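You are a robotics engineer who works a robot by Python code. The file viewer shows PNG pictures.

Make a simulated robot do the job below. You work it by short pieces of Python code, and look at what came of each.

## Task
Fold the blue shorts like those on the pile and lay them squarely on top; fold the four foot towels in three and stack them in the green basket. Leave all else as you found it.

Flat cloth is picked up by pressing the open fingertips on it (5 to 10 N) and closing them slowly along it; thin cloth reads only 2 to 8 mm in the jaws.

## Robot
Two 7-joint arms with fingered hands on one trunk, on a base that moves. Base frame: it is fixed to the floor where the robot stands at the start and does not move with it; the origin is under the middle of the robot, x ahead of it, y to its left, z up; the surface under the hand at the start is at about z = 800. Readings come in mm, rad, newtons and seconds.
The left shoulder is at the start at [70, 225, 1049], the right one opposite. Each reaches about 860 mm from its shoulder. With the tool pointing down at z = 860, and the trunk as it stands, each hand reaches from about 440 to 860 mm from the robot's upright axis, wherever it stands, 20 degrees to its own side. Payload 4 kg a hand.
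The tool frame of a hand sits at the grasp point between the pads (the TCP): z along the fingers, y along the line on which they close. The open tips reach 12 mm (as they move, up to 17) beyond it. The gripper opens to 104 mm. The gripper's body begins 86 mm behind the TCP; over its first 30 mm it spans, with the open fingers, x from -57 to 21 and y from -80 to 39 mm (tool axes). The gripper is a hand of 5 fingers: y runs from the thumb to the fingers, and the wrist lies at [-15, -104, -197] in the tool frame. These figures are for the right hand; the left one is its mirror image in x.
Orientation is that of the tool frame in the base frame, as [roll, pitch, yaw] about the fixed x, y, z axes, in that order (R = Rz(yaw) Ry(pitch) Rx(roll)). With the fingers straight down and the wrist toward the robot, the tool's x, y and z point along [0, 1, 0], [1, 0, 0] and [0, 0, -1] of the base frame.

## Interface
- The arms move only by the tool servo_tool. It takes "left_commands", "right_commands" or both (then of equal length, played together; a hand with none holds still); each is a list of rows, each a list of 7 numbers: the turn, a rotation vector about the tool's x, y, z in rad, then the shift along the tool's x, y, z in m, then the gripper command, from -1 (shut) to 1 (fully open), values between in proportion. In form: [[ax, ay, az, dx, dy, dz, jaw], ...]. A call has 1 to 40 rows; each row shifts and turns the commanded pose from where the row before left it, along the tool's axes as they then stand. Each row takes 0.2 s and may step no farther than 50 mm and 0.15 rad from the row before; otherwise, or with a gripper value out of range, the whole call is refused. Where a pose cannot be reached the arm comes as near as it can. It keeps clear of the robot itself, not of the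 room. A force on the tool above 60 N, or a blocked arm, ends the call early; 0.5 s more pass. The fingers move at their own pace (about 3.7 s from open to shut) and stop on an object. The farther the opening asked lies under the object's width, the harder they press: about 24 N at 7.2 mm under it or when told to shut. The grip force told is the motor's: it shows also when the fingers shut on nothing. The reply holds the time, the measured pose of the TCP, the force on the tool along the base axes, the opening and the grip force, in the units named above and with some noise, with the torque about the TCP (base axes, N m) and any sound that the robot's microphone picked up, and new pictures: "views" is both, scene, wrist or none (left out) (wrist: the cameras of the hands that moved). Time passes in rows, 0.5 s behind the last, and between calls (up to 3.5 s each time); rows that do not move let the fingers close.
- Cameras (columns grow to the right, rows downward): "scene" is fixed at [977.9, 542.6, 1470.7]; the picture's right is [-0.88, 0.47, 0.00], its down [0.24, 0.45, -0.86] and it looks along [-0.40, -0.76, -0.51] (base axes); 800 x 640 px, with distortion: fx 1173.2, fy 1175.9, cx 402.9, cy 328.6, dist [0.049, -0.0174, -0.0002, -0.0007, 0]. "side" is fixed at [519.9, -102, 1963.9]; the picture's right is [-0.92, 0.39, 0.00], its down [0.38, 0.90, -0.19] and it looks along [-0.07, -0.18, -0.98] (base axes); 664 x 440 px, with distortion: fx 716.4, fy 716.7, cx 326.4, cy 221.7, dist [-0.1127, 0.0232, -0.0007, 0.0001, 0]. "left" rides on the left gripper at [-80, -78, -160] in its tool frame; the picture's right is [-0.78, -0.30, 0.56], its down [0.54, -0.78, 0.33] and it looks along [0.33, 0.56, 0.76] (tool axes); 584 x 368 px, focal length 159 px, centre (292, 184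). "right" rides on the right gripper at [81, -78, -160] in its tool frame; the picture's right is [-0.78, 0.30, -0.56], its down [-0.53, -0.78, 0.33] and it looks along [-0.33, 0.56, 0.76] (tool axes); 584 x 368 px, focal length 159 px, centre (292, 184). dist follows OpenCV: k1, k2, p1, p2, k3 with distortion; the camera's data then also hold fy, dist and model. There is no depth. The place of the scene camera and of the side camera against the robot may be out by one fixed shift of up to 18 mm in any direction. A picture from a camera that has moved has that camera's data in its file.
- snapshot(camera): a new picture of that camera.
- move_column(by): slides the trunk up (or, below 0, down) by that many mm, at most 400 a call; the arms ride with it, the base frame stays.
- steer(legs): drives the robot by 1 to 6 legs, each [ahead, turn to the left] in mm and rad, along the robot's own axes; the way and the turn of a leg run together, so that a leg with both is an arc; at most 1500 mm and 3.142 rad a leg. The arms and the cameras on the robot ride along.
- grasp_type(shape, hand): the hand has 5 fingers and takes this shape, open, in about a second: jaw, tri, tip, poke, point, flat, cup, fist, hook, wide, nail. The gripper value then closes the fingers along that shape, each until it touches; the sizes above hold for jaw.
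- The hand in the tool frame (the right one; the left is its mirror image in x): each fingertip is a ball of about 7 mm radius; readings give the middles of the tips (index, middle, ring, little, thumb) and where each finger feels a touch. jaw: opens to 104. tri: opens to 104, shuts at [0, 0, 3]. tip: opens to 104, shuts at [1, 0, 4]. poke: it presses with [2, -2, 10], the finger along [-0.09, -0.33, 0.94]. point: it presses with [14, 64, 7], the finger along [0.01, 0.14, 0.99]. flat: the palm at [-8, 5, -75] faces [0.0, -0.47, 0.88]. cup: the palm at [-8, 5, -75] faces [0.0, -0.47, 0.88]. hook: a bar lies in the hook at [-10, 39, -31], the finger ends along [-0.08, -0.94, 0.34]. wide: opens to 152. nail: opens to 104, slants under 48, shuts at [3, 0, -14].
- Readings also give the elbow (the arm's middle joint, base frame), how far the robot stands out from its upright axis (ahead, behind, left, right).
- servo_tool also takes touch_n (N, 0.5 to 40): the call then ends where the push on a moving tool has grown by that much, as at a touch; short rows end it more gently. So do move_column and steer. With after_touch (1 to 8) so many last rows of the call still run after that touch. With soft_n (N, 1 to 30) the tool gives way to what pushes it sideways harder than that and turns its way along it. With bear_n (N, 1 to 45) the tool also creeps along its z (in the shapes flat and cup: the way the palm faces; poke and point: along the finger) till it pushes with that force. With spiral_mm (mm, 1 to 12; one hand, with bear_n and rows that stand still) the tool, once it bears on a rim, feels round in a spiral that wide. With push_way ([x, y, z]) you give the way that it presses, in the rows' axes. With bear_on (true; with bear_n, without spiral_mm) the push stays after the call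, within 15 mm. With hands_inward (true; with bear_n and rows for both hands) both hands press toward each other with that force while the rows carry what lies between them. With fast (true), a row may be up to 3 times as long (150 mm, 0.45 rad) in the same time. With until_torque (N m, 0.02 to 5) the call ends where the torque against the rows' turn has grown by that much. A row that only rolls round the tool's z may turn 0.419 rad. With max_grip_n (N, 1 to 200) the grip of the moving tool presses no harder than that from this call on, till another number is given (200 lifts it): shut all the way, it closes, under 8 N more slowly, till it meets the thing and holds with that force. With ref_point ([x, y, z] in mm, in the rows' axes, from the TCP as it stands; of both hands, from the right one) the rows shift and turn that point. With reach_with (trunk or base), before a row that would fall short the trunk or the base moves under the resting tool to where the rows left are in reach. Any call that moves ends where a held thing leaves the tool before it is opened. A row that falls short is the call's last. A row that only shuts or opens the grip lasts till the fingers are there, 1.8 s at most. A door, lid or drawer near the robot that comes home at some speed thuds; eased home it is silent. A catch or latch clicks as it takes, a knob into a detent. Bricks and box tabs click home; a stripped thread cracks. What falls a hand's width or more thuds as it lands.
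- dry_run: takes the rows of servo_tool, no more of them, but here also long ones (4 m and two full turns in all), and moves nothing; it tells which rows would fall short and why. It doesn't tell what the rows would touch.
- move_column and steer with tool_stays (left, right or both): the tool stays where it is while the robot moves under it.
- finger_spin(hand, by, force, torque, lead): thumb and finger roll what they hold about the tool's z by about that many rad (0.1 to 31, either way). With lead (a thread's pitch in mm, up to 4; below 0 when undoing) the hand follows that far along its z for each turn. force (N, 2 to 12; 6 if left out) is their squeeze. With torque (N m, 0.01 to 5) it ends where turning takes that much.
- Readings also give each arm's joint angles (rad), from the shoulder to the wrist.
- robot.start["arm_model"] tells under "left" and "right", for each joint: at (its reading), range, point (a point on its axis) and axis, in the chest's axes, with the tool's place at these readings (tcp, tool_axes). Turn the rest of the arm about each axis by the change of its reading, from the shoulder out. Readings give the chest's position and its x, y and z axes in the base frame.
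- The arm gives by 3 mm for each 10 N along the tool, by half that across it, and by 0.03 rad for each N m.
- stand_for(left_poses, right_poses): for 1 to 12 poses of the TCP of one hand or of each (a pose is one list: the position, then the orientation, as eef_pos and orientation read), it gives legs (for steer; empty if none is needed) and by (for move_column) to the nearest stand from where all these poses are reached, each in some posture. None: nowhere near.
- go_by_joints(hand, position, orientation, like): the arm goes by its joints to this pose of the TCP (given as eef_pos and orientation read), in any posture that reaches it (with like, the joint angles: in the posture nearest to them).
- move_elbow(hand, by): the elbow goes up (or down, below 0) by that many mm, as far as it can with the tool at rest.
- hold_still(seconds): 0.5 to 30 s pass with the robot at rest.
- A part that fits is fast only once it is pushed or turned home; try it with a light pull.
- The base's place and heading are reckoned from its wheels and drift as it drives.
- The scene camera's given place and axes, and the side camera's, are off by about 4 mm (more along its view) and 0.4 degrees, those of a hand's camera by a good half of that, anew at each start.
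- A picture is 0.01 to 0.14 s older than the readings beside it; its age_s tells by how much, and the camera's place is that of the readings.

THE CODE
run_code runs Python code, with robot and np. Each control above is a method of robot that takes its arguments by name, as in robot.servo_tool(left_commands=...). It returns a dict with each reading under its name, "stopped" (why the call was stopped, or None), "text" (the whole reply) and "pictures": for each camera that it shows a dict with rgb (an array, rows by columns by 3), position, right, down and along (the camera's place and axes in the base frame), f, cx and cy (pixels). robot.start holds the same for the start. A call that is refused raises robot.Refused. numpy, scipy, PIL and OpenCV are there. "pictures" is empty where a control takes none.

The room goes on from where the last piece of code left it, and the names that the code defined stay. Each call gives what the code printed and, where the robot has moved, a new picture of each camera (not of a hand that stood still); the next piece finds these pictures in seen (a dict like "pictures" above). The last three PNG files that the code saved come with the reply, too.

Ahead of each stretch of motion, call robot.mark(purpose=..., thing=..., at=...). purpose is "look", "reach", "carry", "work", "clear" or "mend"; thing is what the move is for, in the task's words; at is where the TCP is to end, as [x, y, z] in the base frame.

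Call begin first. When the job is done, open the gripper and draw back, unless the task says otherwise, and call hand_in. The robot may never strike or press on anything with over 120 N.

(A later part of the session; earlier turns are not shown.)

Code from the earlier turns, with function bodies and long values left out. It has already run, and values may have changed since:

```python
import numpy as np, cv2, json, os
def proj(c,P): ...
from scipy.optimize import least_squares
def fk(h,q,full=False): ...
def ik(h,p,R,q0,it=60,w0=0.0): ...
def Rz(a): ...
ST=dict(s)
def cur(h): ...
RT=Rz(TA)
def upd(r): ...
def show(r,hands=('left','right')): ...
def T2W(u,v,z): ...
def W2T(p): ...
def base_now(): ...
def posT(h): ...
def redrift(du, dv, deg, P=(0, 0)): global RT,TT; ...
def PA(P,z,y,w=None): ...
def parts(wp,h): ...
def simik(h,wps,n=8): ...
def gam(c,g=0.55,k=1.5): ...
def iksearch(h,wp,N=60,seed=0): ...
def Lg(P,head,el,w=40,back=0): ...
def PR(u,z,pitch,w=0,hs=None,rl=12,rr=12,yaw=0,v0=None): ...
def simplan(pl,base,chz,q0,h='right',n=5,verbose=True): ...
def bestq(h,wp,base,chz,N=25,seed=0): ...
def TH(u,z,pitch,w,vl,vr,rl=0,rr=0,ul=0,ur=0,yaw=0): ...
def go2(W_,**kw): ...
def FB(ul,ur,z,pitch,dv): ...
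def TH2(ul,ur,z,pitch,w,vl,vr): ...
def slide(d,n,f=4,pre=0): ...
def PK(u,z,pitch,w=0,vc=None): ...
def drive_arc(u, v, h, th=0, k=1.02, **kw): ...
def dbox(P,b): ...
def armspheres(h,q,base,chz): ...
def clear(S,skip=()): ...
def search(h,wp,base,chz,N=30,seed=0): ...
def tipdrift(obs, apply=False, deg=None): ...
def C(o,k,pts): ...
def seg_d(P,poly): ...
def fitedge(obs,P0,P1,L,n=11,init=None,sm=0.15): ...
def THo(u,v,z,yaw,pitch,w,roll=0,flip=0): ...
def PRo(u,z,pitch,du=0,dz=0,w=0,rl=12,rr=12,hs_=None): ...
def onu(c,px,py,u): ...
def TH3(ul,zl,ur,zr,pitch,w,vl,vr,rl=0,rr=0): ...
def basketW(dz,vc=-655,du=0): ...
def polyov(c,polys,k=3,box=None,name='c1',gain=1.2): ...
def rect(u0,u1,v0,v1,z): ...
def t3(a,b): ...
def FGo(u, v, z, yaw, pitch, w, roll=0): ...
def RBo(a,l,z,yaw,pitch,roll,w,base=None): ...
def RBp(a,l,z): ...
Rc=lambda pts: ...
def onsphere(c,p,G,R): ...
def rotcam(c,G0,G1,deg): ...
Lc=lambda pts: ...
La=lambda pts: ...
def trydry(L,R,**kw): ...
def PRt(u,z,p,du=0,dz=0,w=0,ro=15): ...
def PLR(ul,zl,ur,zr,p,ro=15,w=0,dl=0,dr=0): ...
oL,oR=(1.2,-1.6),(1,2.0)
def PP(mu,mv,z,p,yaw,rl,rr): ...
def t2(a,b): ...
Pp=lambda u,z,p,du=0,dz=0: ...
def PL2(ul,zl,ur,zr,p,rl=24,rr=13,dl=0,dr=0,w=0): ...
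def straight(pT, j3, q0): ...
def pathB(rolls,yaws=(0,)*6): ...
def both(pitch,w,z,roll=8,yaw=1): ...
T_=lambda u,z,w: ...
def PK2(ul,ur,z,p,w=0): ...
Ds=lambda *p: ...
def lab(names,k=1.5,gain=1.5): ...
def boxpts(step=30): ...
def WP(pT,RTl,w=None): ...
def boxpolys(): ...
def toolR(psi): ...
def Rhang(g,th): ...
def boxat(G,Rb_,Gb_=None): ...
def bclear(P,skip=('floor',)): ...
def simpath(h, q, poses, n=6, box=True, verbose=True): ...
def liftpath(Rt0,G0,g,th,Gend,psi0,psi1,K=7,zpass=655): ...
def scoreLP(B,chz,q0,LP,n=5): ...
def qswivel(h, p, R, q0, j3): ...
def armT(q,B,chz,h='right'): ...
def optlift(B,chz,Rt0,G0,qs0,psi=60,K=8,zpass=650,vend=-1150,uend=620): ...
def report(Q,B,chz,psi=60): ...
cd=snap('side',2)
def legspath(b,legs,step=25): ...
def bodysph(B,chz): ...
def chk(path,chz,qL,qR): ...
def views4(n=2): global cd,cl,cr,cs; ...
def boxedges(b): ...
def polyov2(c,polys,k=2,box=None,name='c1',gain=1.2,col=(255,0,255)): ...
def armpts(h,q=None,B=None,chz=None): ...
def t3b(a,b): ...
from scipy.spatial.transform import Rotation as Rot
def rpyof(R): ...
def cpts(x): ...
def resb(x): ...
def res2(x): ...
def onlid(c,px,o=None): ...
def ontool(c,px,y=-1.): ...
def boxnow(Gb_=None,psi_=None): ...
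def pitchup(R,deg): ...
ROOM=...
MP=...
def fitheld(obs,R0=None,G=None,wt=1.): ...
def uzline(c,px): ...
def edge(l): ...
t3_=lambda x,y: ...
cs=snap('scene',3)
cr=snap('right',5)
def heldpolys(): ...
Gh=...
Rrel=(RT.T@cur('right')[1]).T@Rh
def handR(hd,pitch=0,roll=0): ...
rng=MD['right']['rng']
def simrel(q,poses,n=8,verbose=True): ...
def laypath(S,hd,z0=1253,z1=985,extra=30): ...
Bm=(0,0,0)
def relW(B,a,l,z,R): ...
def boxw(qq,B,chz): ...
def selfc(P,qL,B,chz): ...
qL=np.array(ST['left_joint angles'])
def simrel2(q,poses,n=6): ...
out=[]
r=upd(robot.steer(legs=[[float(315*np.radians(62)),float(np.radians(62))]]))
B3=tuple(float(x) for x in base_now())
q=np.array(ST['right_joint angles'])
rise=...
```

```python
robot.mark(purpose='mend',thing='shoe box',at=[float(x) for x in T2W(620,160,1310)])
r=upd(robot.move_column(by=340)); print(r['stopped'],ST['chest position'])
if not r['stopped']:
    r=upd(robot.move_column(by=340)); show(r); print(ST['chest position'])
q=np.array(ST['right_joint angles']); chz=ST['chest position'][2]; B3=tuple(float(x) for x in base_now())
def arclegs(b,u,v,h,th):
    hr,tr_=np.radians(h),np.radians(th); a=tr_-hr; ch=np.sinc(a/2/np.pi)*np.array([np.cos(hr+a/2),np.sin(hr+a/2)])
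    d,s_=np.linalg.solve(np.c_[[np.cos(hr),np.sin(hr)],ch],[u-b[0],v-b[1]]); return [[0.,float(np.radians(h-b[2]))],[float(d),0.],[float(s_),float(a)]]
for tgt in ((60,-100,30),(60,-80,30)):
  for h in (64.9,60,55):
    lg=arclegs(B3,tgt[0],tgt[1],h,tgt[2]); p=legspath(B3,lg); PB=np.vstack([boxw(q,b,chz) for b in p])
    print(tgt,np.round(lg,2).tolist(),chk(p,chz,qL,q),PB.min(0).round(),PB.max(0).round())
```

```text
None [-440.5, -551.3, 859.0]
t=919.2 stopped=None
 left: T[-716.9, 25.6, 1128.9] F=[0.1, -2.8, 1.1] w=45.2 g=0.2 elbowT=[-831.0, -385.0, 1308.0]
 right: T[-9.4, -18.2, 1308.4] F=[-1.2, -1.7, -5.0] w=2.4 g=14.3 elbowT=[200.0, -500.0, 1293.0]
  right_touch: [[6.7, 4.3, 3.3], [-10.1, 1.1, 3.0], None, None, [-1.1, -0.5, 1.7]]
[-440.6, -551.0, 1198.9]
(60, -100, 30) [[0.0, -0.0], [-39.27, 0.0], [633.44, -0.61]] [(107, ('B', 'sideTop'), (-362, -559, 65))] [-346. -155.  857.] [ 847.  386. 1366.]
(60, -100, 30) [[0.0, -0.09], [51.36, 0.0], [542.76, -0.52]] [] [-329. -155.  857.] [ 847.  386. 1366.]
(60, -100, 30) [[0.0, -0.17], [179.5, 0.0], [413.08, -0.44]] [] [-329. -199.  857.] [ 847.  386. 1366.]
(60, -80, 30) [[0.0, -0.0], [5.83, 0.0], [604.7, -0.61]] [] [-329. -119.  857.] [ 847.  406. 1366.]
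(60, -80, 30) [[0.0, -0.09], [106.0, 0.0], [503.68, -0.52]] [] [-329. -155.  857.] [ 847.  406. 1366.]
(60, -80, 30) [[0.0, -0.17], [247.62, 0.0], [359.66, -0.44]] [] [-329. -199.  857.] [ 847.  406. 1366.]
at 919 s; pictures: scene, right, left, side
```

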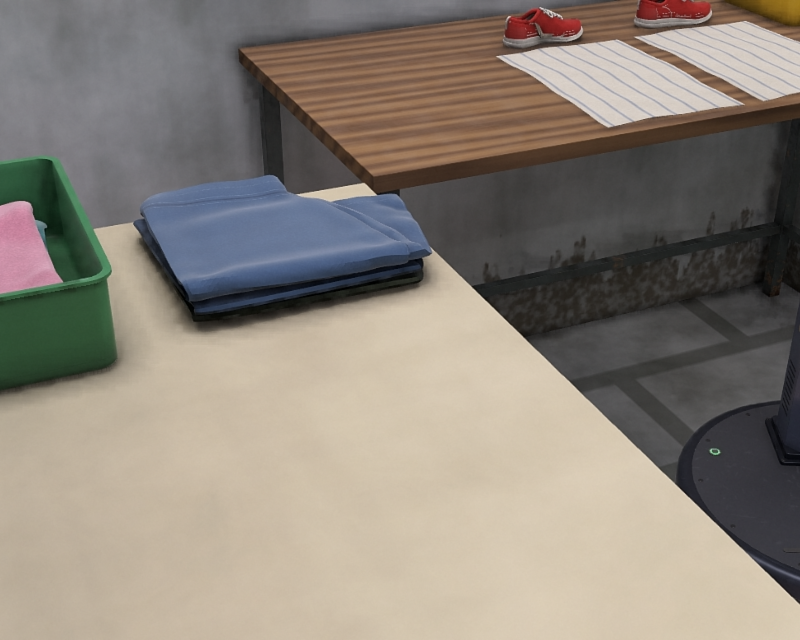

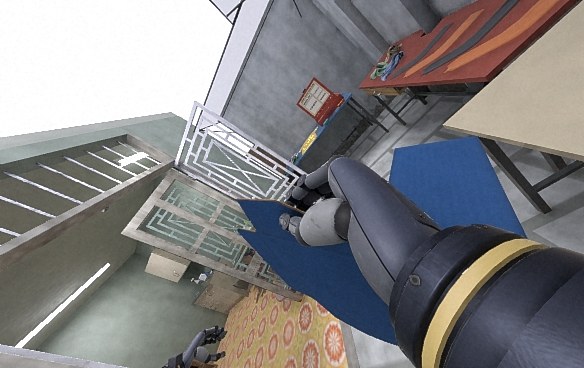

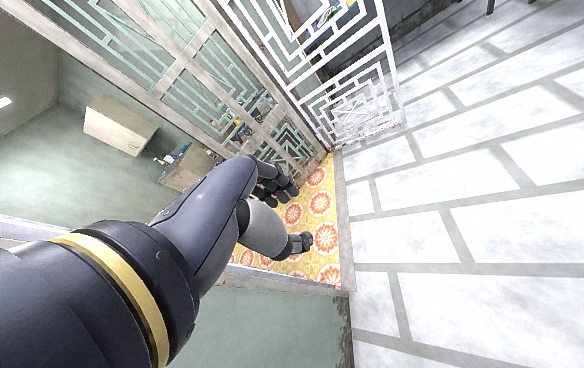

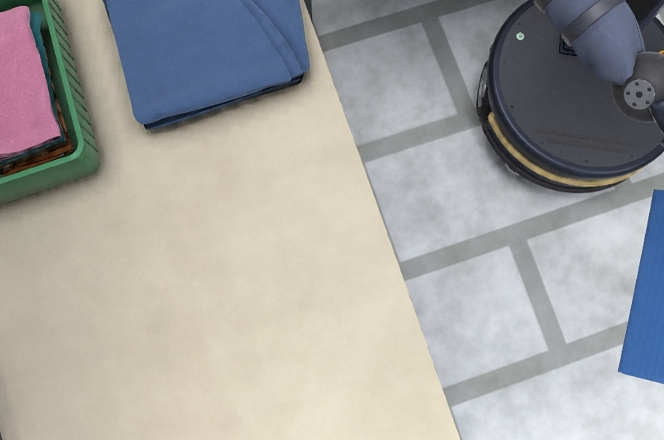

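```python
r=upd(robot.steer(legs=[[590.,-0.64]])); print(base_now()); show(r); print(ST['right_fingertips'],ST['right_joint angles'],ST['chest position'])
views4(4); polyov2(cd,heldpolys()+[armpts('right')[[1,3,5,7]]],2,name='c1'); polyov2(cr,heldpolys()+ROOM,3,name='c2')
```

```text
(np.float64(50.3), np.float64(-107.0), np.float64(28.31))
t=923.2 stopped=None
 left: T[79.5, 555.3, 1129.6] F=[-0.6, -1.2, 0.7] w=45.2 g=0.0 elbowT=[-257.0, 293.0, 1309.0]
 right: T[621.5, 98.2, 1309.4] F=[-0.2, -0.1, -5.1] w=1.2 g=13.7 elbowT=[502.0, -412.0, 1294.0]
  right_touch: [[6.6, 3.9, 2.8], [-9.6, 0.7, 3.1], None, None, [0.1, -0.9, 2.7]]
[[6.3, 8.3, 3.1], [-10.2, 6.2, 3.1], [-26.6, 4.7, -0.4], [-42.4, 4.6, -12.9], [0.4, -6.0, 3.6]] [-1.051, 2.189, 1.131, 1.799, -1.986, -0.178, -0.819] [-43.5, -135.7, 1198.9]
at 923 s; pictures: scene, right, left, side, c1.png, c2.png
```

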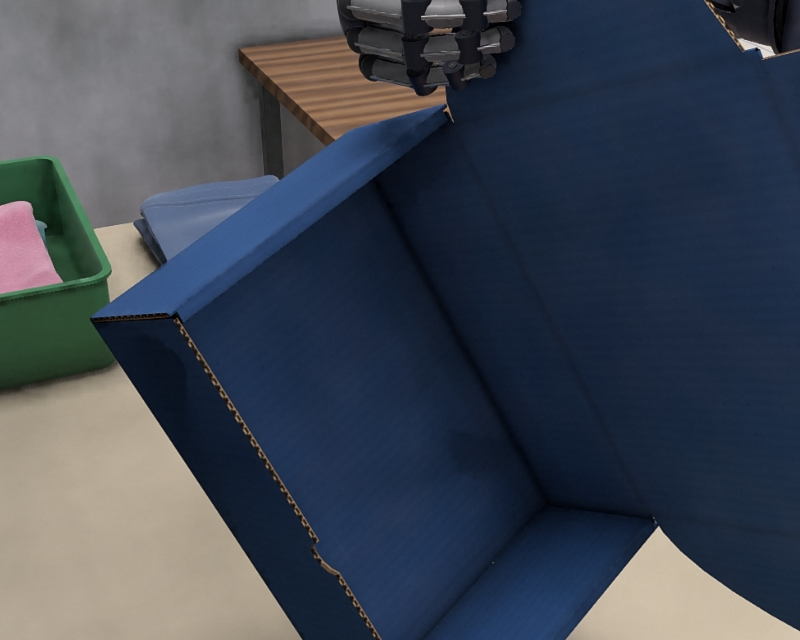

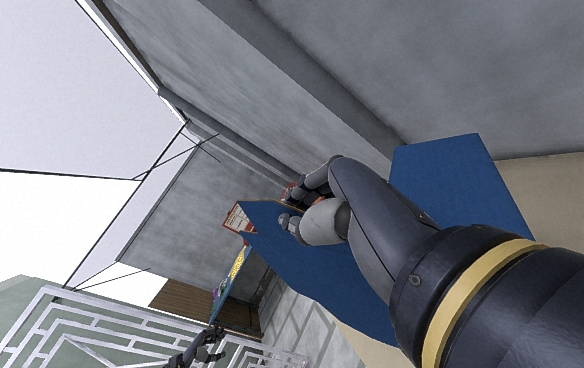

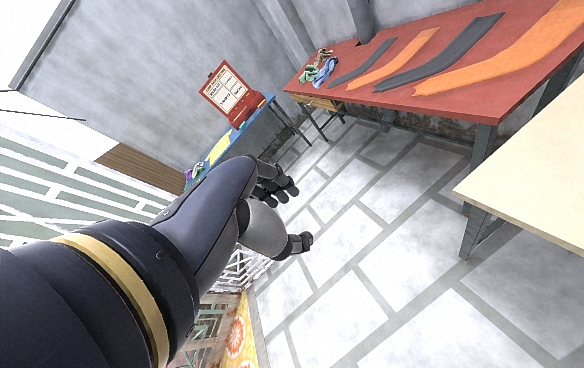

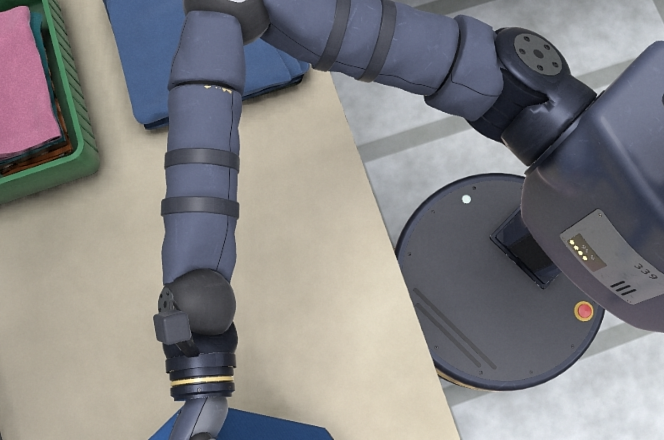

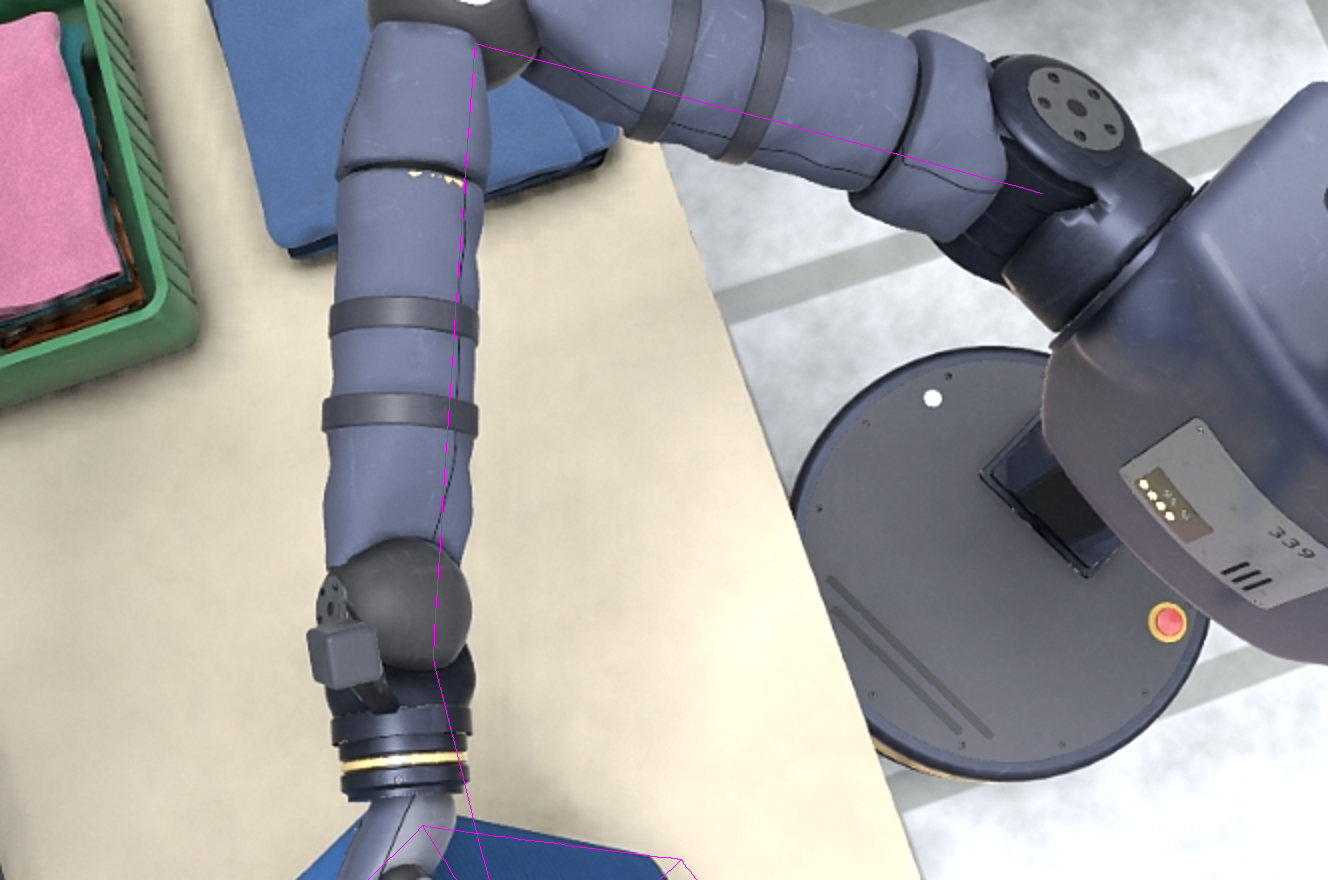

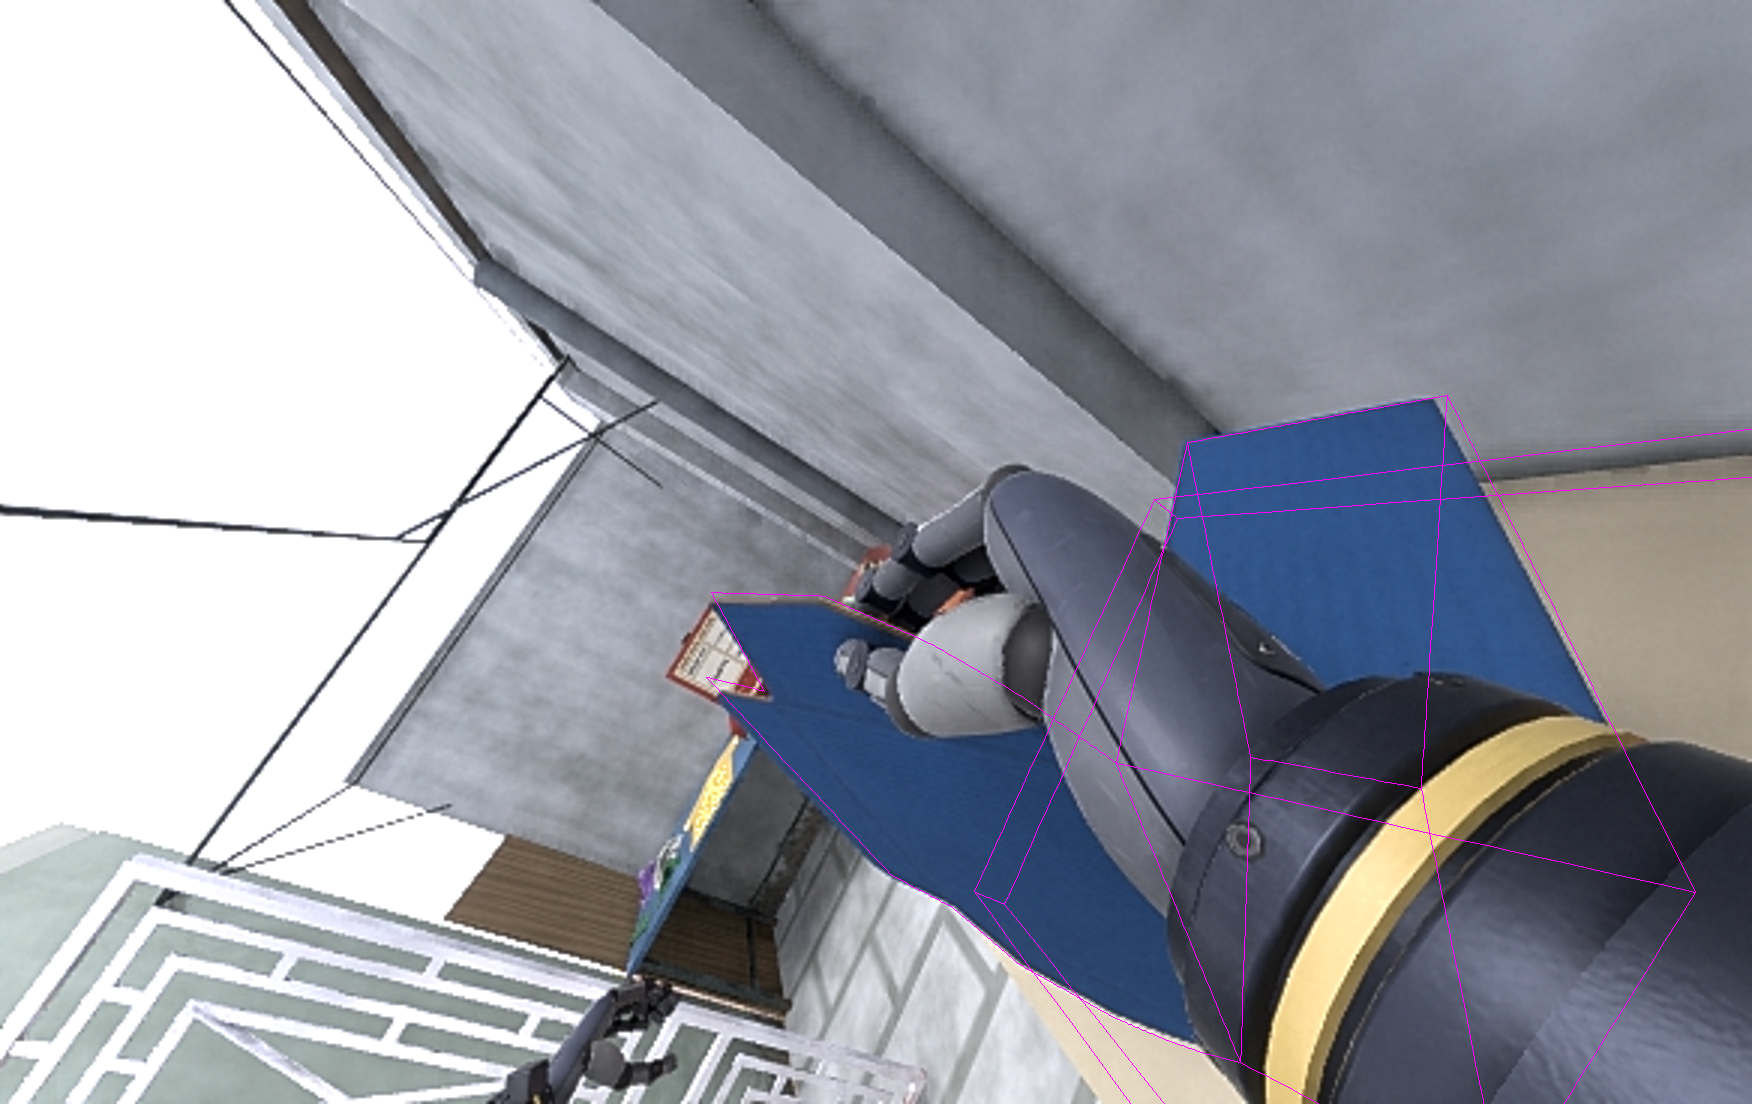

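```python
obsS=[('bn',(91,320)),('rn',(176,316)),('h',(452,120)),('hF',(657,520)),('inn',(757,52))]
obsR=[('fl',(236.5,200.8)),('fc',(272.5,199.8)),('inn',(256,233)),('tab',(239,230.5)),('rn',(395.2,147.8)),('bn',(477.7,132.3))]
pT=posT('right'); RTl=RT.T@cur('right')[1]; R0b=RTl@Rrel
def MPs(x):
    L,W,H=x[9:12]; M=dict(MP); M.update(rn=(0,0,-W),bn=(-H,0,-W),tn=(-H,0,0),hF=(0,L,0),tnF=(-H+3,L-6,-3),tni=(-H+3,6,-3)); return M
def pose(x): R=Rot.from_rotvec(x[:3]).as_matrix()@R0b; return R,pT+RTl[:,2]*2-R@(Gh+x[3:6])
def res(x):
    R,O=pose(x); M=MPs(x); Q_=Rz(np.radians(x[8])); out=[]
    for k,px in obsR: out+=list((proj(cr,R@M[k]+O)-(np.array(px)-oR))/1.5)
    for k,px in obsS+[('tnF',(548,505)),('tni',(375,181))]: out+=list((proj(cs,Q_@(R@M[k]+O-pT)+pT+[x[6],x[7],x[12]])-px)/5)
    return np.r_[out,x[3]/6,x[4]/6,x[5]/1.5,x[6]/20,x[7]/20,x[8]/2,(x[9]-318)/5,(x[10]-213)/4,(x[11]-100)/3,x[12]/3]
s=least_squares(res,np.r_[np.zeros(9),318,213,100,0]); print(s.x.round(2),s.fun.round(1)); Rh,Oh=pose(s.x); Gh=Gh+s.x[3:6]; BL,BW,BH=s.x[9:12]; BP=boxpts()
Rrel=RTl.T@Rh; print(Gh.round(1),Rh.round(2),Rrel.round(2).T.tolist())
Cn=Rh@[-BH,BL,-BW]+Oh; print('corner',Cn.round(),(Cn-pT).round(),np.linalg.norm(Cn-pT).round(1),'other',(Rh@[-BH,BL,0]+Oh-pT).round(),(Rh@[0,BL,-BW]+Oh-pT).round())
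polyov2(cs,[(p@Rh.T+Oh-pT)@Rz(np.radians(s.x[8])).T+pT+[s.x[6],s.x[7],s.x[12]] for p in boxpolys()],2,name='c1',gain=1.5); xs_=s.x.copy()
```

```text
[  0.04  -0.02  -0.01   2.63  -0.28  -1.17  15.41 -18.6   -1.41 304.26
 213.72  99.72  -5.07] [ 1.3 -0.5  1.9  1.5 -1.2 -1.2 -0.8 -0.7 -1.1 -0.3  0.1  0.1  1.1  0.7
  0.1  0.7  0.9 -0.4 -0.   1.7  0.1  0.4  0.1  0.7 -2.4 -5.7  0.4 -0.
 -0.8  0.8 -0.9 -0.7 -2.7  0.2 -0.1 -1.7]
[ 85.8 -50.9  -2.3] [[-0.3  -0.36 -0.88]
 [ 0.86  0.3  -0.42]
 [ 0.42 -0.88  0.22]] [[0.34, 0.1, 0.93], [-0.92, -0.19, 0.36], [0.21, -0.98, 0.03]]
corner [734. 138. 872.] [ 112.   39. -437.] 452.9 other [ -76.  -50. -390.] [  82.  125. -395.]
at 923 s; pictures: c1.png
```

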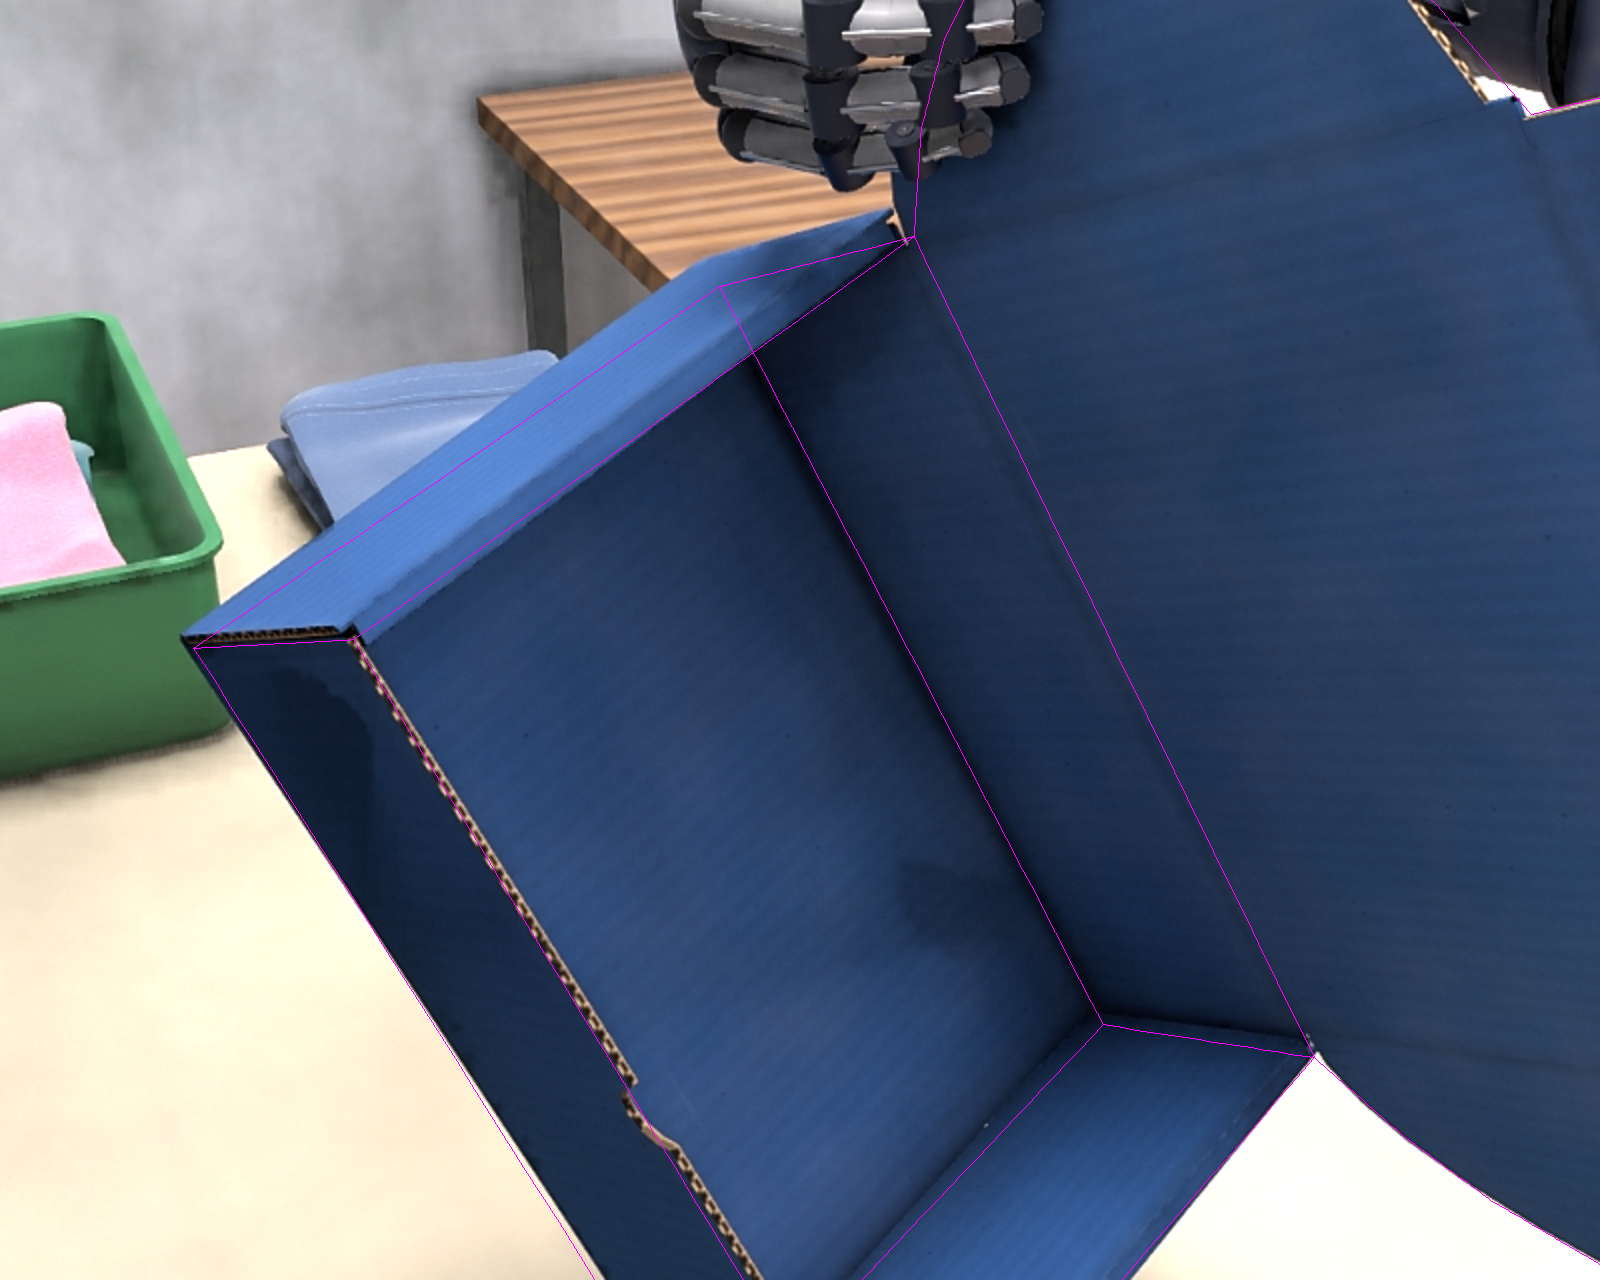

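```python
obsS=[('bn',(91,318)),('rn',(170,313.5)),('hi',(453,121)),('hF',(657,522)),('inn',(757,52)),('h',(445,104.5)),('tn',(345,133))]
R0b=RTl@Rrel; MP['inn']=(205,10,0)
def MPs(x):
    L,W,H=x[9:12]; M=dict(MP); M.update(rn=(0,0,-W),bn=(-H,0,-W),tn=(-H,0,0),h=(0,0,-2),hi=(0,12,-3),hF=(0,L-12,-3),tnF=(-H+3,L-12,-3),tni=(-H+3,12,-3)); return M
def res(x):
    R,O=pose(x); M=MPs(x); Q_=Rz(np.radians(x[8])); out=[]
    for k,px in obsR: out+=list((proj(cr,R@M[k]+O)-(np.array(px)-oR))/1.5)
    for k,px in obsS+[('tnF',(548,505))]: out+=list((proj(cs,Q_@(R@M[k]+O-pT)+pT+[x[6],x[7],x[12]])-px)/4)
    return np.r_[out,x[3]/6,x[4]/6,x[5]/1.5,x[6]/20,x[7]/20,x[8]/2,(x[9]-318)/5,(x[10]-213)/4,(x[11]-100)/3,x[12]/3]
s=least_squares(res,np.r_[np.zeros(9),318,213,100,0]); print(s.x.round(2),s.fun.round(1)); Rh,Oh=pose(s.x); Gh=Gh+s.x[3:6]; BL,BW,BH=s.x[9:12]; BP=boxpts()
Rrel=RTl.T@Rh; print(Gh.round(1),Rh.round(2),Rrel.round(2).T.tolist())
Cn=Rh@[-BH,BL,-BW]+Oh; print('corner',Cn.round(),(Cn-pT).round(),np.linalg.norm(Cn-pT).round(1),'other',(Rh@[-BH,BL,0]+Oh-pT).round(),(Rh@[0,BL,-BW]+Oh-pT).round())
polyov2(cs,[(p@Rh.T+Oh-pT)@Rz(np.radians(s.x[8])).T+pT+[s.x[6],s.x[7],s.x[12]] for p in boxpolys()],2,name='c1',gain=1.5); xs_=s.x.copy()
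```

```text
[ -0.02   0.01   0.01  -0.93   2.38  -0.42  20.69 -16.8   -0.59 323.01
 213.12  99.07   0.1 ] [ 0.8 -1.   0.7  0.4 -0.7 -0.1 -0.9 -0.2 -0.8  0.2  0.4  0.2 -0.6 -0.1
  0.3  0.3  0.1  1.1 -1.4 -0.1  0.4 -0.4  0.1  0.4  0.8 -1.1  0.2  0.
 -0.2  0.4 -0.3  1.  -0.8 -0.3  1.   0.  -0.3  0. ]
[ 84.8 -48.6  -2.7] [[-0.3  -0.38 -0.87]
 [ 0.86  0.28 -0.42]
 [ 0.4  -0.88  0.24]] [[0.33, 0.1, 0.94], [-0.92, -0.21, 0.34], [0.23, -0.97, 0.03]]
corner [721. 134. 857.] [  99.   36. -453.] 464.7 other [ -87.  -54. -402.] [  69.  121. -413.]
at 923 s; pictures: c1.png
```

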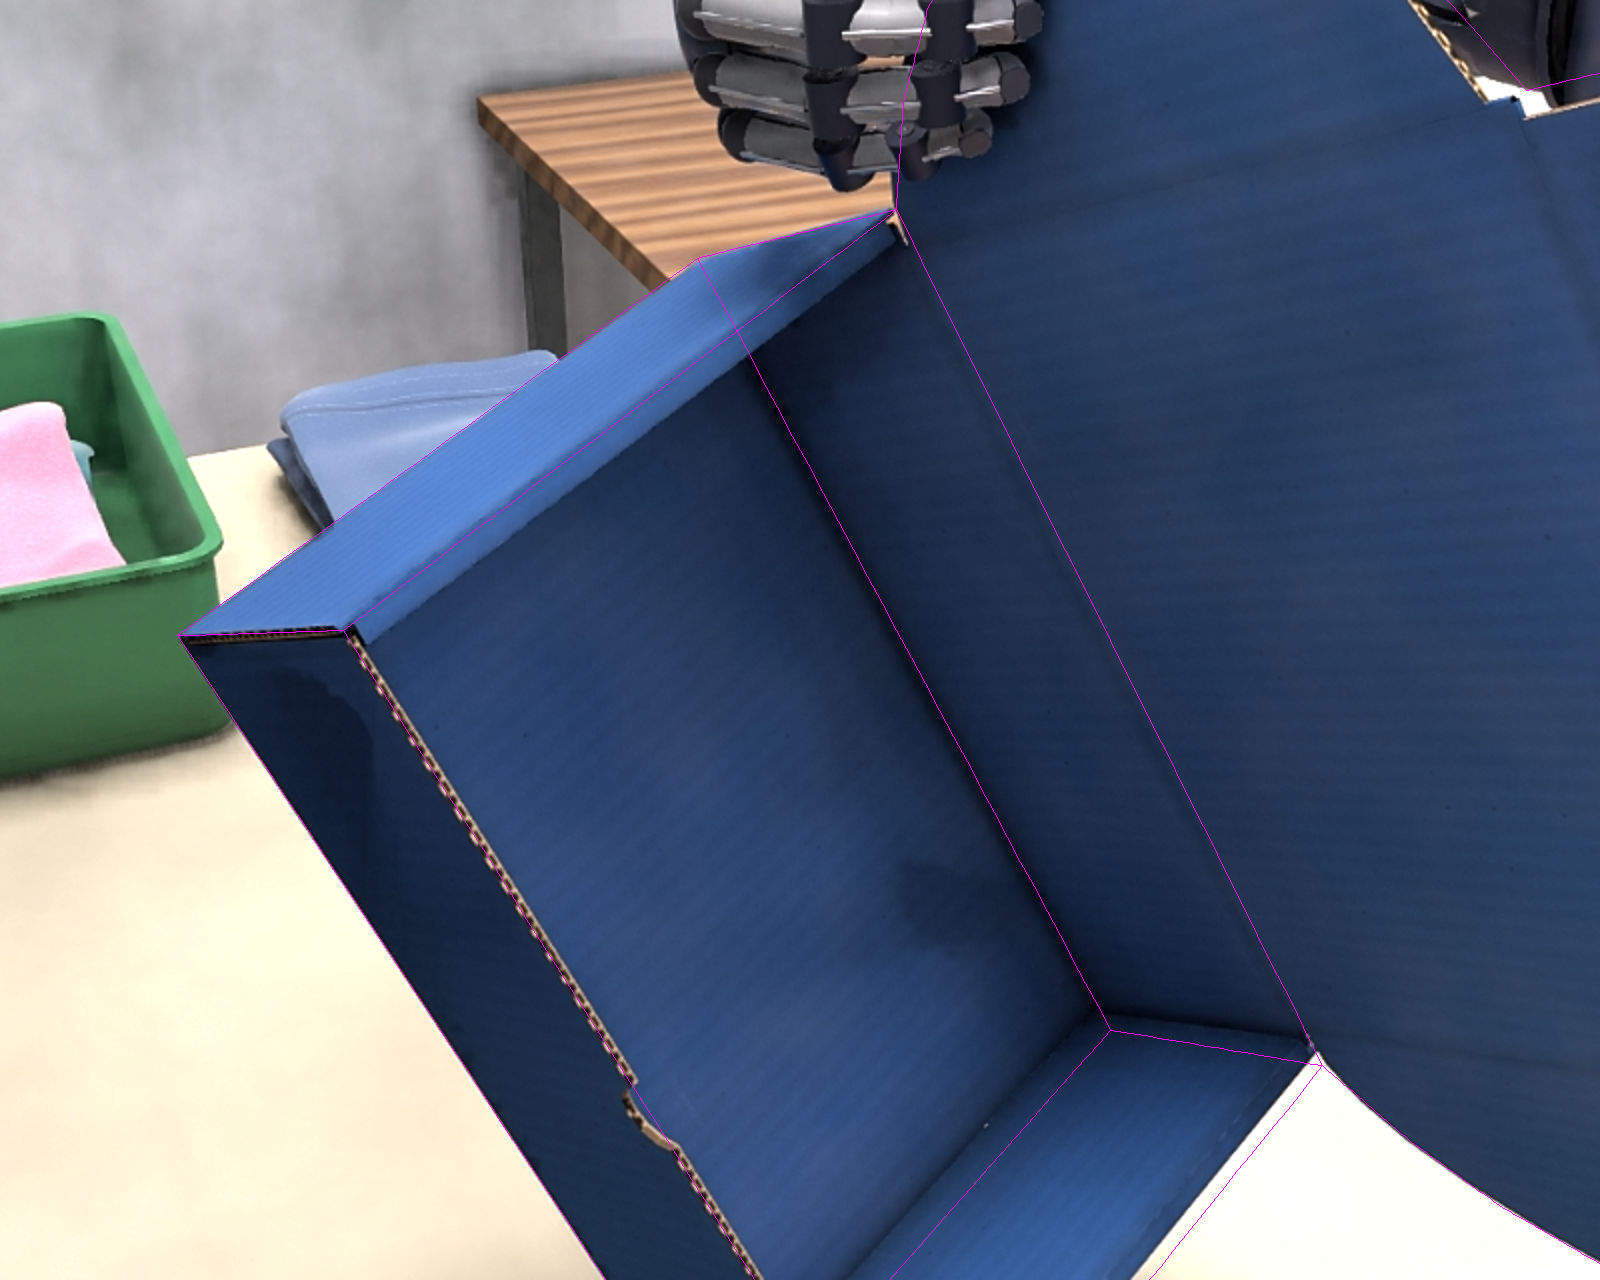

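```python
redrift(-xs_[6],-xs_[7],-xs_[8],P=tuple((pT+[xs_[6],xs_[7],0])[:2])); B4=tuple(float(x) for x in base_now()); print(B4,posT('right').round(1))
q=np.array(ST['right_joint angles'])
BLs=[(-8,105),(20,148),(70,188),(140,209),(220,211),(290,211),(335,211),(360,211),(377,211)]
RAD=[463.5,463.5,463.5,464,465,466,467.5,469,None]
def laypath2(S,hd):
    h=np.radians(hd); f=np.array([np.cos(h),np.sin(h)]); l=np.array([-f[1],f[0]]); out=[]
    for (b,lt),Rr in zip(BLs,RAD):
        z=np.sqrt(Rr**2-b*b-lt*lt) if Rr else 184.
        out.append(np.r_[np.array(S)-(b+8)*f+(lt-105)*l,800+z])
    return out
print(np.round(laypath2((660,-90),88)))
for ch in (1100,1125,1150):
  for S in ((640,-90),(670,-90),(700,-90),(680,-60),(680,-120)):
   for pe in (0,8):
    L=laypath2(S,88); o=simrel2(q,[(p-[0,0,ch],handR(88,pt)) for p,pt in zip(L,np.linspace(5,pe,9))],n=3)
    cl_=min(clear(armspheres('right',x,B4,ch),('floor',)) for x in o[0]); print(ch,S,pe,o[1].round(2),round(o[2],2),round(o[3],1),o[0][-1].round(2),cl_)
```

```text
(68.9, -118.0, 27.73) [ 642.2   81.4 1309.4]
[[ 660.  -90. 1251.]
 [ 616. -116. 1239.]
 [ 574. -165. 1218.]
 [ 551. -234. 1190.]
 [ 546. -314. 1151.]
 [ 544. -384. 1098.]
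 [ 542. -429. 1049.]
 [ 541. -454. 1014.]
 [ 541. -471.  984.]]
1100 (640, -90) 0 [0.04 0.21 1.52 0.61 0.11 0.63 2.28] 0.11 0.4 [-1.11  1.9   0.33  1.07 -2.41 -1.38 -0.61] (20, 'basket')
1100 (640, -90) 8 [0.04 0.21 1.52 0.61 0.14 0.49 2.28] 0.21 7.9 [-1.11  2.    0.12  1.07 -2.12 -1.52 -0.67] (10, 'basket')
1100 (670, -90) 0 [0.04 0.12 1.54 0.73 0.25 0.49 2.31] 0.29 12.9 [-1.11  2.03  0.19  0.99 -2.23 -1.42 -0.65] (27, 'basket')
1100 (670, -90) 8 [0.04 0.12 1.54 0.72 0.3  0.51 2.31] 0.25 28.8 [-1.11  2.05  0.11  1.   -2.07 -1.49 -0.67] (16, 'basket')
1100 (700, -90) 0 [0.04 0.04 1.56 0.85 0.33 0.54 2.33] 0.21 33.2 [-1.11  2.1   0.14  0.91 -2.14 -1.41 -0.66] (42, 'basket')
1100 (700, -90) 8 [0.04 0.04 1.56 0.84 0.38 0.54 2.33] 0.22 47.7 [-1.11  2.09  0.12  0.93 -2.03 -1.46 -0.67] (39, 'basket')
1100 (680, -60) 0 [0.04 0.06 1.5  0.72 0.3  0.53 2.27] 0.26 2.2 [-1.11  2.17  0.    1.07 -2.   -1.47 -0.73] (13, 'basket')
1100 (680, -60) 8 [0.04 0.06 1.5  0.71 0.35 0.48 2.28] 0.3 23.9 [-1.11  2.06  0.17  1.08 -2.08 -1.42 -0.7 ] (14, 'basket')
1100 (680, -120) 0 [0.04 0.12 1.59 0.82 0.27 0.51 2.35] 0.27 33.0 [-1.11  2.05  0.15  0.86 -2.19 -1.46 -0.62] (48, 'basket')
1100 (680, -120) 8 [0.04 0.12 1.59 0.81 0.32 0.49 2.35] 0.26 46.8 [-1.11  2.03  0.14  0.88 -2.11 -1.49 -0.62] (40, 'basket')
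1125 (640, -90) 0 [0.04 0.24 1.49 0.6  0.1  0.55 2.25] 0.22 8.3 [-1.11  2.    0.12  1.06 -2.21 -1.45 -0.73] (31, 'basket')
1125 (640, -90) 8 [0.04 0.24 1.49 0.59 0.15 0.41 2.22] 0.28 25.7 [-1.11  2.09 -0.07  1.06 -1.95 -1.59 -0.78] (29, 'basket')
1125 (670, -90) 0 [0.04 0.15 1.52 0.71 0.25 0.5  2.27] 0.34 29.8 [-1.11  2.04  0.13  0.98 -2.17 -1.42 -0.73] (39, 'basket')
1125 (670, -90) 8 [0.04 0.15 1.52 0.7  0.31 0.47 2.27] 0.31 42.8 [-1.11  2.05  0.08  1.   -2.04 -1.48 -0.74] (36, 'basket')
1125 (700, -90) 0 [0.04 0.06 1.54 0.83 0.35 0.52 2.28] 0.36 48.6 [-1.11  2.08  0.15  0.93 -2.15 -1.38 -0.72] (66, 'basket')
1125 (700, -90) 8 [0.04 0.06 1.54 0.82 0.4  0.49 2.28] 0.42 64.4 [-1.11  2.05  0.17  0.95 -2.09 -1.41 -0.72] (53, 'basket')
1125 (680, -60) 0 [0.04 0.09 1.48 0.7  0.31 0.55 2.24] 0.26 24.0 [-1.11  2.06  0.18  1.07 -2.18 -1.35 -0.76] (40, 'basket')
1125 (680, -60) 8 [0.04 0.09 1.48 0.7  0.36 0.59 2.23] 0.22 42.5 [-1.11  2.06  0.14  1.07 -2.06 -1.41 -0.78] (33, 'basket')
1125 (680, -120) 0 [0.04 0.15 1.57 0.8  0.27 0.47 2.32] 0.35 46.8 [-1.11  2.02  0.17  0.88 -2.22 -1.42 -0.68] (67, 'basket')
1125 (680, -120) 8 [0.04 0.15 1.57 0.79 0.32 0.44 2.32] 0.44 60.8 [-1.11  1.99  0.19  0.9  -2.16 -1.45 -0.67] (50, 'basket')
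1150 (640, -90) 0 [0.04 0.27 1.47 0.59 0.1  0.57 2.2 ] 0.23 27.8 [-1.11  1.99  0.1   1.05 -2.2  -1.43 -0.8 ] (48, 'basket')
1150 (640, -90) 8 [0.04 0.27 1.47 0.58 0.17 0.46 2.2 ] 0.32 41.9 [-1.11  1.98  0.07  1.06 -2.09 -1.48 -0.8 ] (45, 'basket')
1150 (670, -90) 0 [0.04 0.18 1.5  0.7  0.26 0.58 2.2 ] 0.19 44.1 [-1.11  2.04  0.08  0.99 -2.13 -1.4  -0.8 ] (62, 'basket')
1150 (670, -90) 8 [0.04 0.18 1.5  0.7  0.32 0.57 2.21] 0.28 63.9 [-1.11  2.    0.14  1.   -2.11 -1.42 -0.79] (54, 'basket')
1150 (700, -90) 0 [0.04 0.08 1.52 0.82 0.36 0.48 2.15] 0.41 64.5 [-1.11  2.21 -0.17  0.94 -1.83 -1.49 -0.85] (76, 'basket')
1150 (700, -90) 8 [0.04 0.08 1.52 0.82 0.42 0.51 2.21] 0.42 80.8 [-1.11  2.05  0.12  0.95 -2.05 -1.4  -0.79] (75, 'basket')
1150 (680, -60) 0 [0.04 0.11 1.45 0.7  0.32 0.56 2.16] 0.32 42.7 [-1.11  2.07  0.12  1.06 -2.12 -1.35 -0.84] (58, 'basket')
1150 (680, -60) 8 [0.04 0.11 1.45 0.69 0.38 0.43 2.1 ] 0.28 61.8 [-1.11  2.21 -0.16  1.07 -1.76 -1.55 -0.9 ] (55, 'basket')
1150 (680, -120) 0 [0.04 0.18 1.55 0.78 0.28 0.45 2.19] 0.44 62.0 [-1.11  2.14 -0.16  0.89 -1.9  -1.52 -0.81] (75, 'basket')
1150 (680, -120) 8 [0.04 0.18 1.55 0.78 0.34 0.49 2.26] 0.4 70.0 [-1.11  2.01  0.06  0.92 -2.05 -1.45 -0.74] (71, 'basket')
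at 923 s; pictures: none, as the robot has not moved
```

```python
def laypath3(S,hd,bend=345):
    L=laypath2(S,hd); h=np.radians(hd); f=np.array([np.cos(h),np.sin(h),0])
    for i,(b,lt) in enumerate(BLs):
        if b>290: L[i]=L[i]+f*(b-290)/(377-290)*(377-bend)
    return L
B5=(B4[0],B4[1],43.)
for ch in (1070,1100,1149):
  for S in ((600,-90),(625,-90),(625,-60),(650,-60)):
   for hd_,pe in ((88,0),(88,-8),(94,0)):
    L=laypath3(S,hd_); o=simrel2(q,[(p-[0,0,ch],handR(hd_,pt)) for p,pt in zip(L,np.linspace(5,pe,9))],n=3)
    cl_=min(clear(armspheres('right',x,B5,ch),('floor',)) for x in o[0])
    if o[3]<1: print(ch,S,hd_,pe,o[1].round(2),round(o[2],2),o[0][-1].round(2),cl_)
```

```text
1070 (600, -90) 88 0 [0.21 0.27 1.51 0.5  0.04 0.88 2.29] 0.17 [-0.14  1.63 -0.25  1.4  -2.82 -1.13 -0.42] (102, 'basket')
1070 (600, -90) 88 -8 [0.21 0.27 1.51 0.52 0.04 0.91 2.29] 0.14 [-0.12  1.73 -0.32  1.42 -2.82 -1.1  -0.48] (118, 'basket')
1070 (600, -90) 94 0 [0.12 0.21 1.6  0.64 0.12 0.59 2.37] 0.18 [-1.04  1.92  0.34  1.09 -2.5  -1.41 -0.53] (120, 'mainTop')
1070 (625, -90) 88 0 [0.21 0.21 1.53 0.59 0.04 0.83 2.31] 0.13 [-0.74  1.76  0.21  1.31 -2.62 -1.18 -0.52] (116, 'basket')
1070 (625, -90) 88 -8 [0.21 0.21 1.53 0.6  0.04 0.9  2.31] 0.13 [-0.55  1.76  0.1   1.34 -2.78 -1.11 -0.48] (128, 'basket')
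1070 (625, -90) 94 0 [0.04 0.15 1.61 0.73 0.21 0.49 2.38] 0.2 [-1.11  2.08  0.2   0.98 -2.26 -1.51 -0.58] (120, 'mainTop')
1070 (625, -60) 88 0 [0.17 0.18 1.48 0.54 0.05 0.94 2.26] 0.13 [-0.66  1.73  0.18  1.44 -2.66 -1.07 -0.53] (120, 'mainTop')
1070 (625, -60) 88 -8 [0.17 0.18 1.48 0.55 0.04 1.01 2.26] 0.13 [-0.45  1.73  0.04  1.46 -2.81 -1.   -0.48] (133, 'mainTop')
1070 (625, -60) 94 0 [0.06 0.11 1.56 0.69 0.23 0.67 2.35] 0.17 [-1.09  1.97  0.41  1.13 -2.47 -1.33 -0.55] (120, 'mainTop')
1070 (650, -60) 88 0 [0.18 0.11 1.5  0.63 0.19 0.88 2.29] 0.11 [-0.86  1.84  0.29  1.35 -2.52 -1.12 -0.58] (120, 'mainTop')
1070 (650, -60) 88 -8 [0.18 0.11 1.5  0.64 0.16 0.96 2.29] 0.11 [-0.71  1.85  0.2   1.37 -2.66 -1.05 -0.55] (133, 'mainTop')
1070 (650, -60) 94 0 [0.04 0.04 1.58 0.79 0.3  0.5  2.37] 0.24 [-1.11  2.21  0.08  1.01 -2.08 -1.51 -0.64] (120, 'mainTop')
1100 (600, -90) 88 0 [0.16 0.32 1.48 0.47 0.04 0.83 2.24] 0.33 [-0.68  1.68  0.13  1.36 -2.68 -1.18 -0.56] (107, 'basket')
1100 (600, -90) 88 -8 [0.16 0.32 1.48 0.48 0.04 0.91 2.24] 0.17 [-0.33  1.69 -0.15  1.39 -2.82 -1.1  -0.53] (120, 'basket')
1100 (600, -90) 94 0 [0.04 0.25 1.57 0.6  0.11 0.49 2.33] 0.2 [-1.11  2.04  0.15  1.05 -2.26 -1.52 -0.67] (120, 'mainTop')
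1100 (625, -90) 88 0 [0.17 0.25 1.5  0.56 0.04 0.78 2.27] 0.15 [-0.93  1.81  0.27  1.28 -2.52 -1.23 -0.63] (120, 'basket')
1100 (625, -90) 88 -8 [0.17 0.25 1.5  0.57 0.04 0.87 2.27] 0.13 [-0.75  1.78  0.19  1.31 -2.7  -1.13 -0.58] (131, 'basket')
1100 (625, -60) 88 0 [0.13 0.22 1.44 0.52 0.04 0.88 2.22] 0.16 [-0.86  1.78  0.25  1.4  -2.55 -1.12 -0.65] (120, 'mainTop')
1100 (625, -60) 88 -8 [0.13 0.22 1.44 0.52 0.04 0.98 2.22] 0.14 [-0.66  1.75  0.16  1.43 -2.74 -1.02 -0.58] (133, 'mainTop')
1100 (625, -60) 94 0 [0.04 0.15 1.54 0.66 0.23 0.47 2.26] 0.28 [-1.11  2.19  0.    1.09 -2.05 -1.54 -0.75] (121, 'mainTop')
1100 (650, -60) 88 0 [0.13 0.15 1.47 0.61 0.18 0.85 2.24] 0.11 [-1.02  1.87  0.36  1.31 -2.46 -1.16 -0.66] (120, 'mainTop')
1100 (650, -60) 88 -8 [0.14 0.15 1.47 0.61 0.16 0.94 2.24] 0.11 [-0.87  1.86  0.27  1.35 -2.6  -1.07 -0.64] (133, 'mainTop')
1149 (600, -90) 88 0 [0.06 0.38 1.41 0.44 0.04 0.71 2.14] 0.6 [-1.08  1.81  0.25  1.28 -2.44 -1.3  -0.77] (109, 'basket')
1149 (600, -90) 88 -8 [0.06 0.38 1.41 0.45 0.04 0.85 2.15] 0.23 [-0.87  1.75  0.19  1.33 -2.65 -1.16 -0.72] (120, 'basket')
1149 (625, -90) 88 -8 [0.09 0.31 1.45 0.53 0.04 0.81 2.2 ] 0.14 [-1.05  1.84  0.3   1.24 -2.53 -1.2  -0.75] (133, 'mainTop')
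1149 (625, -60) 88 0 [0.04 0.26 1.39 0.49 0.04 0.76 1.89] 0.14 [-1.11  1.9   0.25  1.32 -2.32 -1.25 -0.84] (120, 'mainTop')
1149 (625, -60) 88 -8 [0.04 0.26 1.39 0.49 0.06 0.91 1.94] 0.15 [-0.99  1.82  0.28  1.37 -2.56 -1.09 -0.77] (133, 'mainTop')
1149 (650, -60) 88 -8 [0.04 0.2  1.42 0.59 0.17 0.88 2.12] 0.12 [-1.11  1.91  0.36  1.28 -2.47 -1.13 -0.78] (133, 'mainTop')
at 923 s; pictures: none, as the robot has not moved
```

```python
robot.mark(purpose='mend',thing='shoe box',at=[float(x) for x in T2W(737,-56,985)])
r=upd(robot.steer(legs=[[0.,float(np.radians(15))]])); print(base_now(),r['stopped'])
r=upd(robot.move_column(by=-44)); show(r,('right',)); print(ST['chest position'],ST['right_joint angles'])
B5=tuple(float(x) for x in base_now())
L=laypath3((650,-60),88); Wl=[relW(B5,*p,handR(88,pt)) for p,pt in zip(L,np.linspace(4,-8,9))]
print(trydry(None,[WP(p,R,0) for p,R in Wl],v=22))
views4(4); polyov2(cr,heldpolys(),3,name='c1'); polyov2(cs,heldpolys(),2,name='c2',gain=1.5)
```

```text
(np.float64(69.2), np.float64(-117.7), np.float64(43.19)) None
t=926.2 stopped=None
 right: T[568.4, 226.7, 1265.8] F=[-0.9, 0.3, -5.2] w=0.4 g=13.8 elbowT=[584.0, -297.0, 1251.0]
  right_touch: [[7.9, 3.5, 4.4], [-8.6, 1.1, 3.0], None, None, [-1.2, -1.2, 3.2]]
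[-43.5, -135.7, 1156.1] [-1.052, 2.187, 1.129, 1.801, -1.979, -0.18, -0.826]
(28, 'every row is in reach')
at 926 s; pictures: scene, right, left, side, c1.png, c2.png
```

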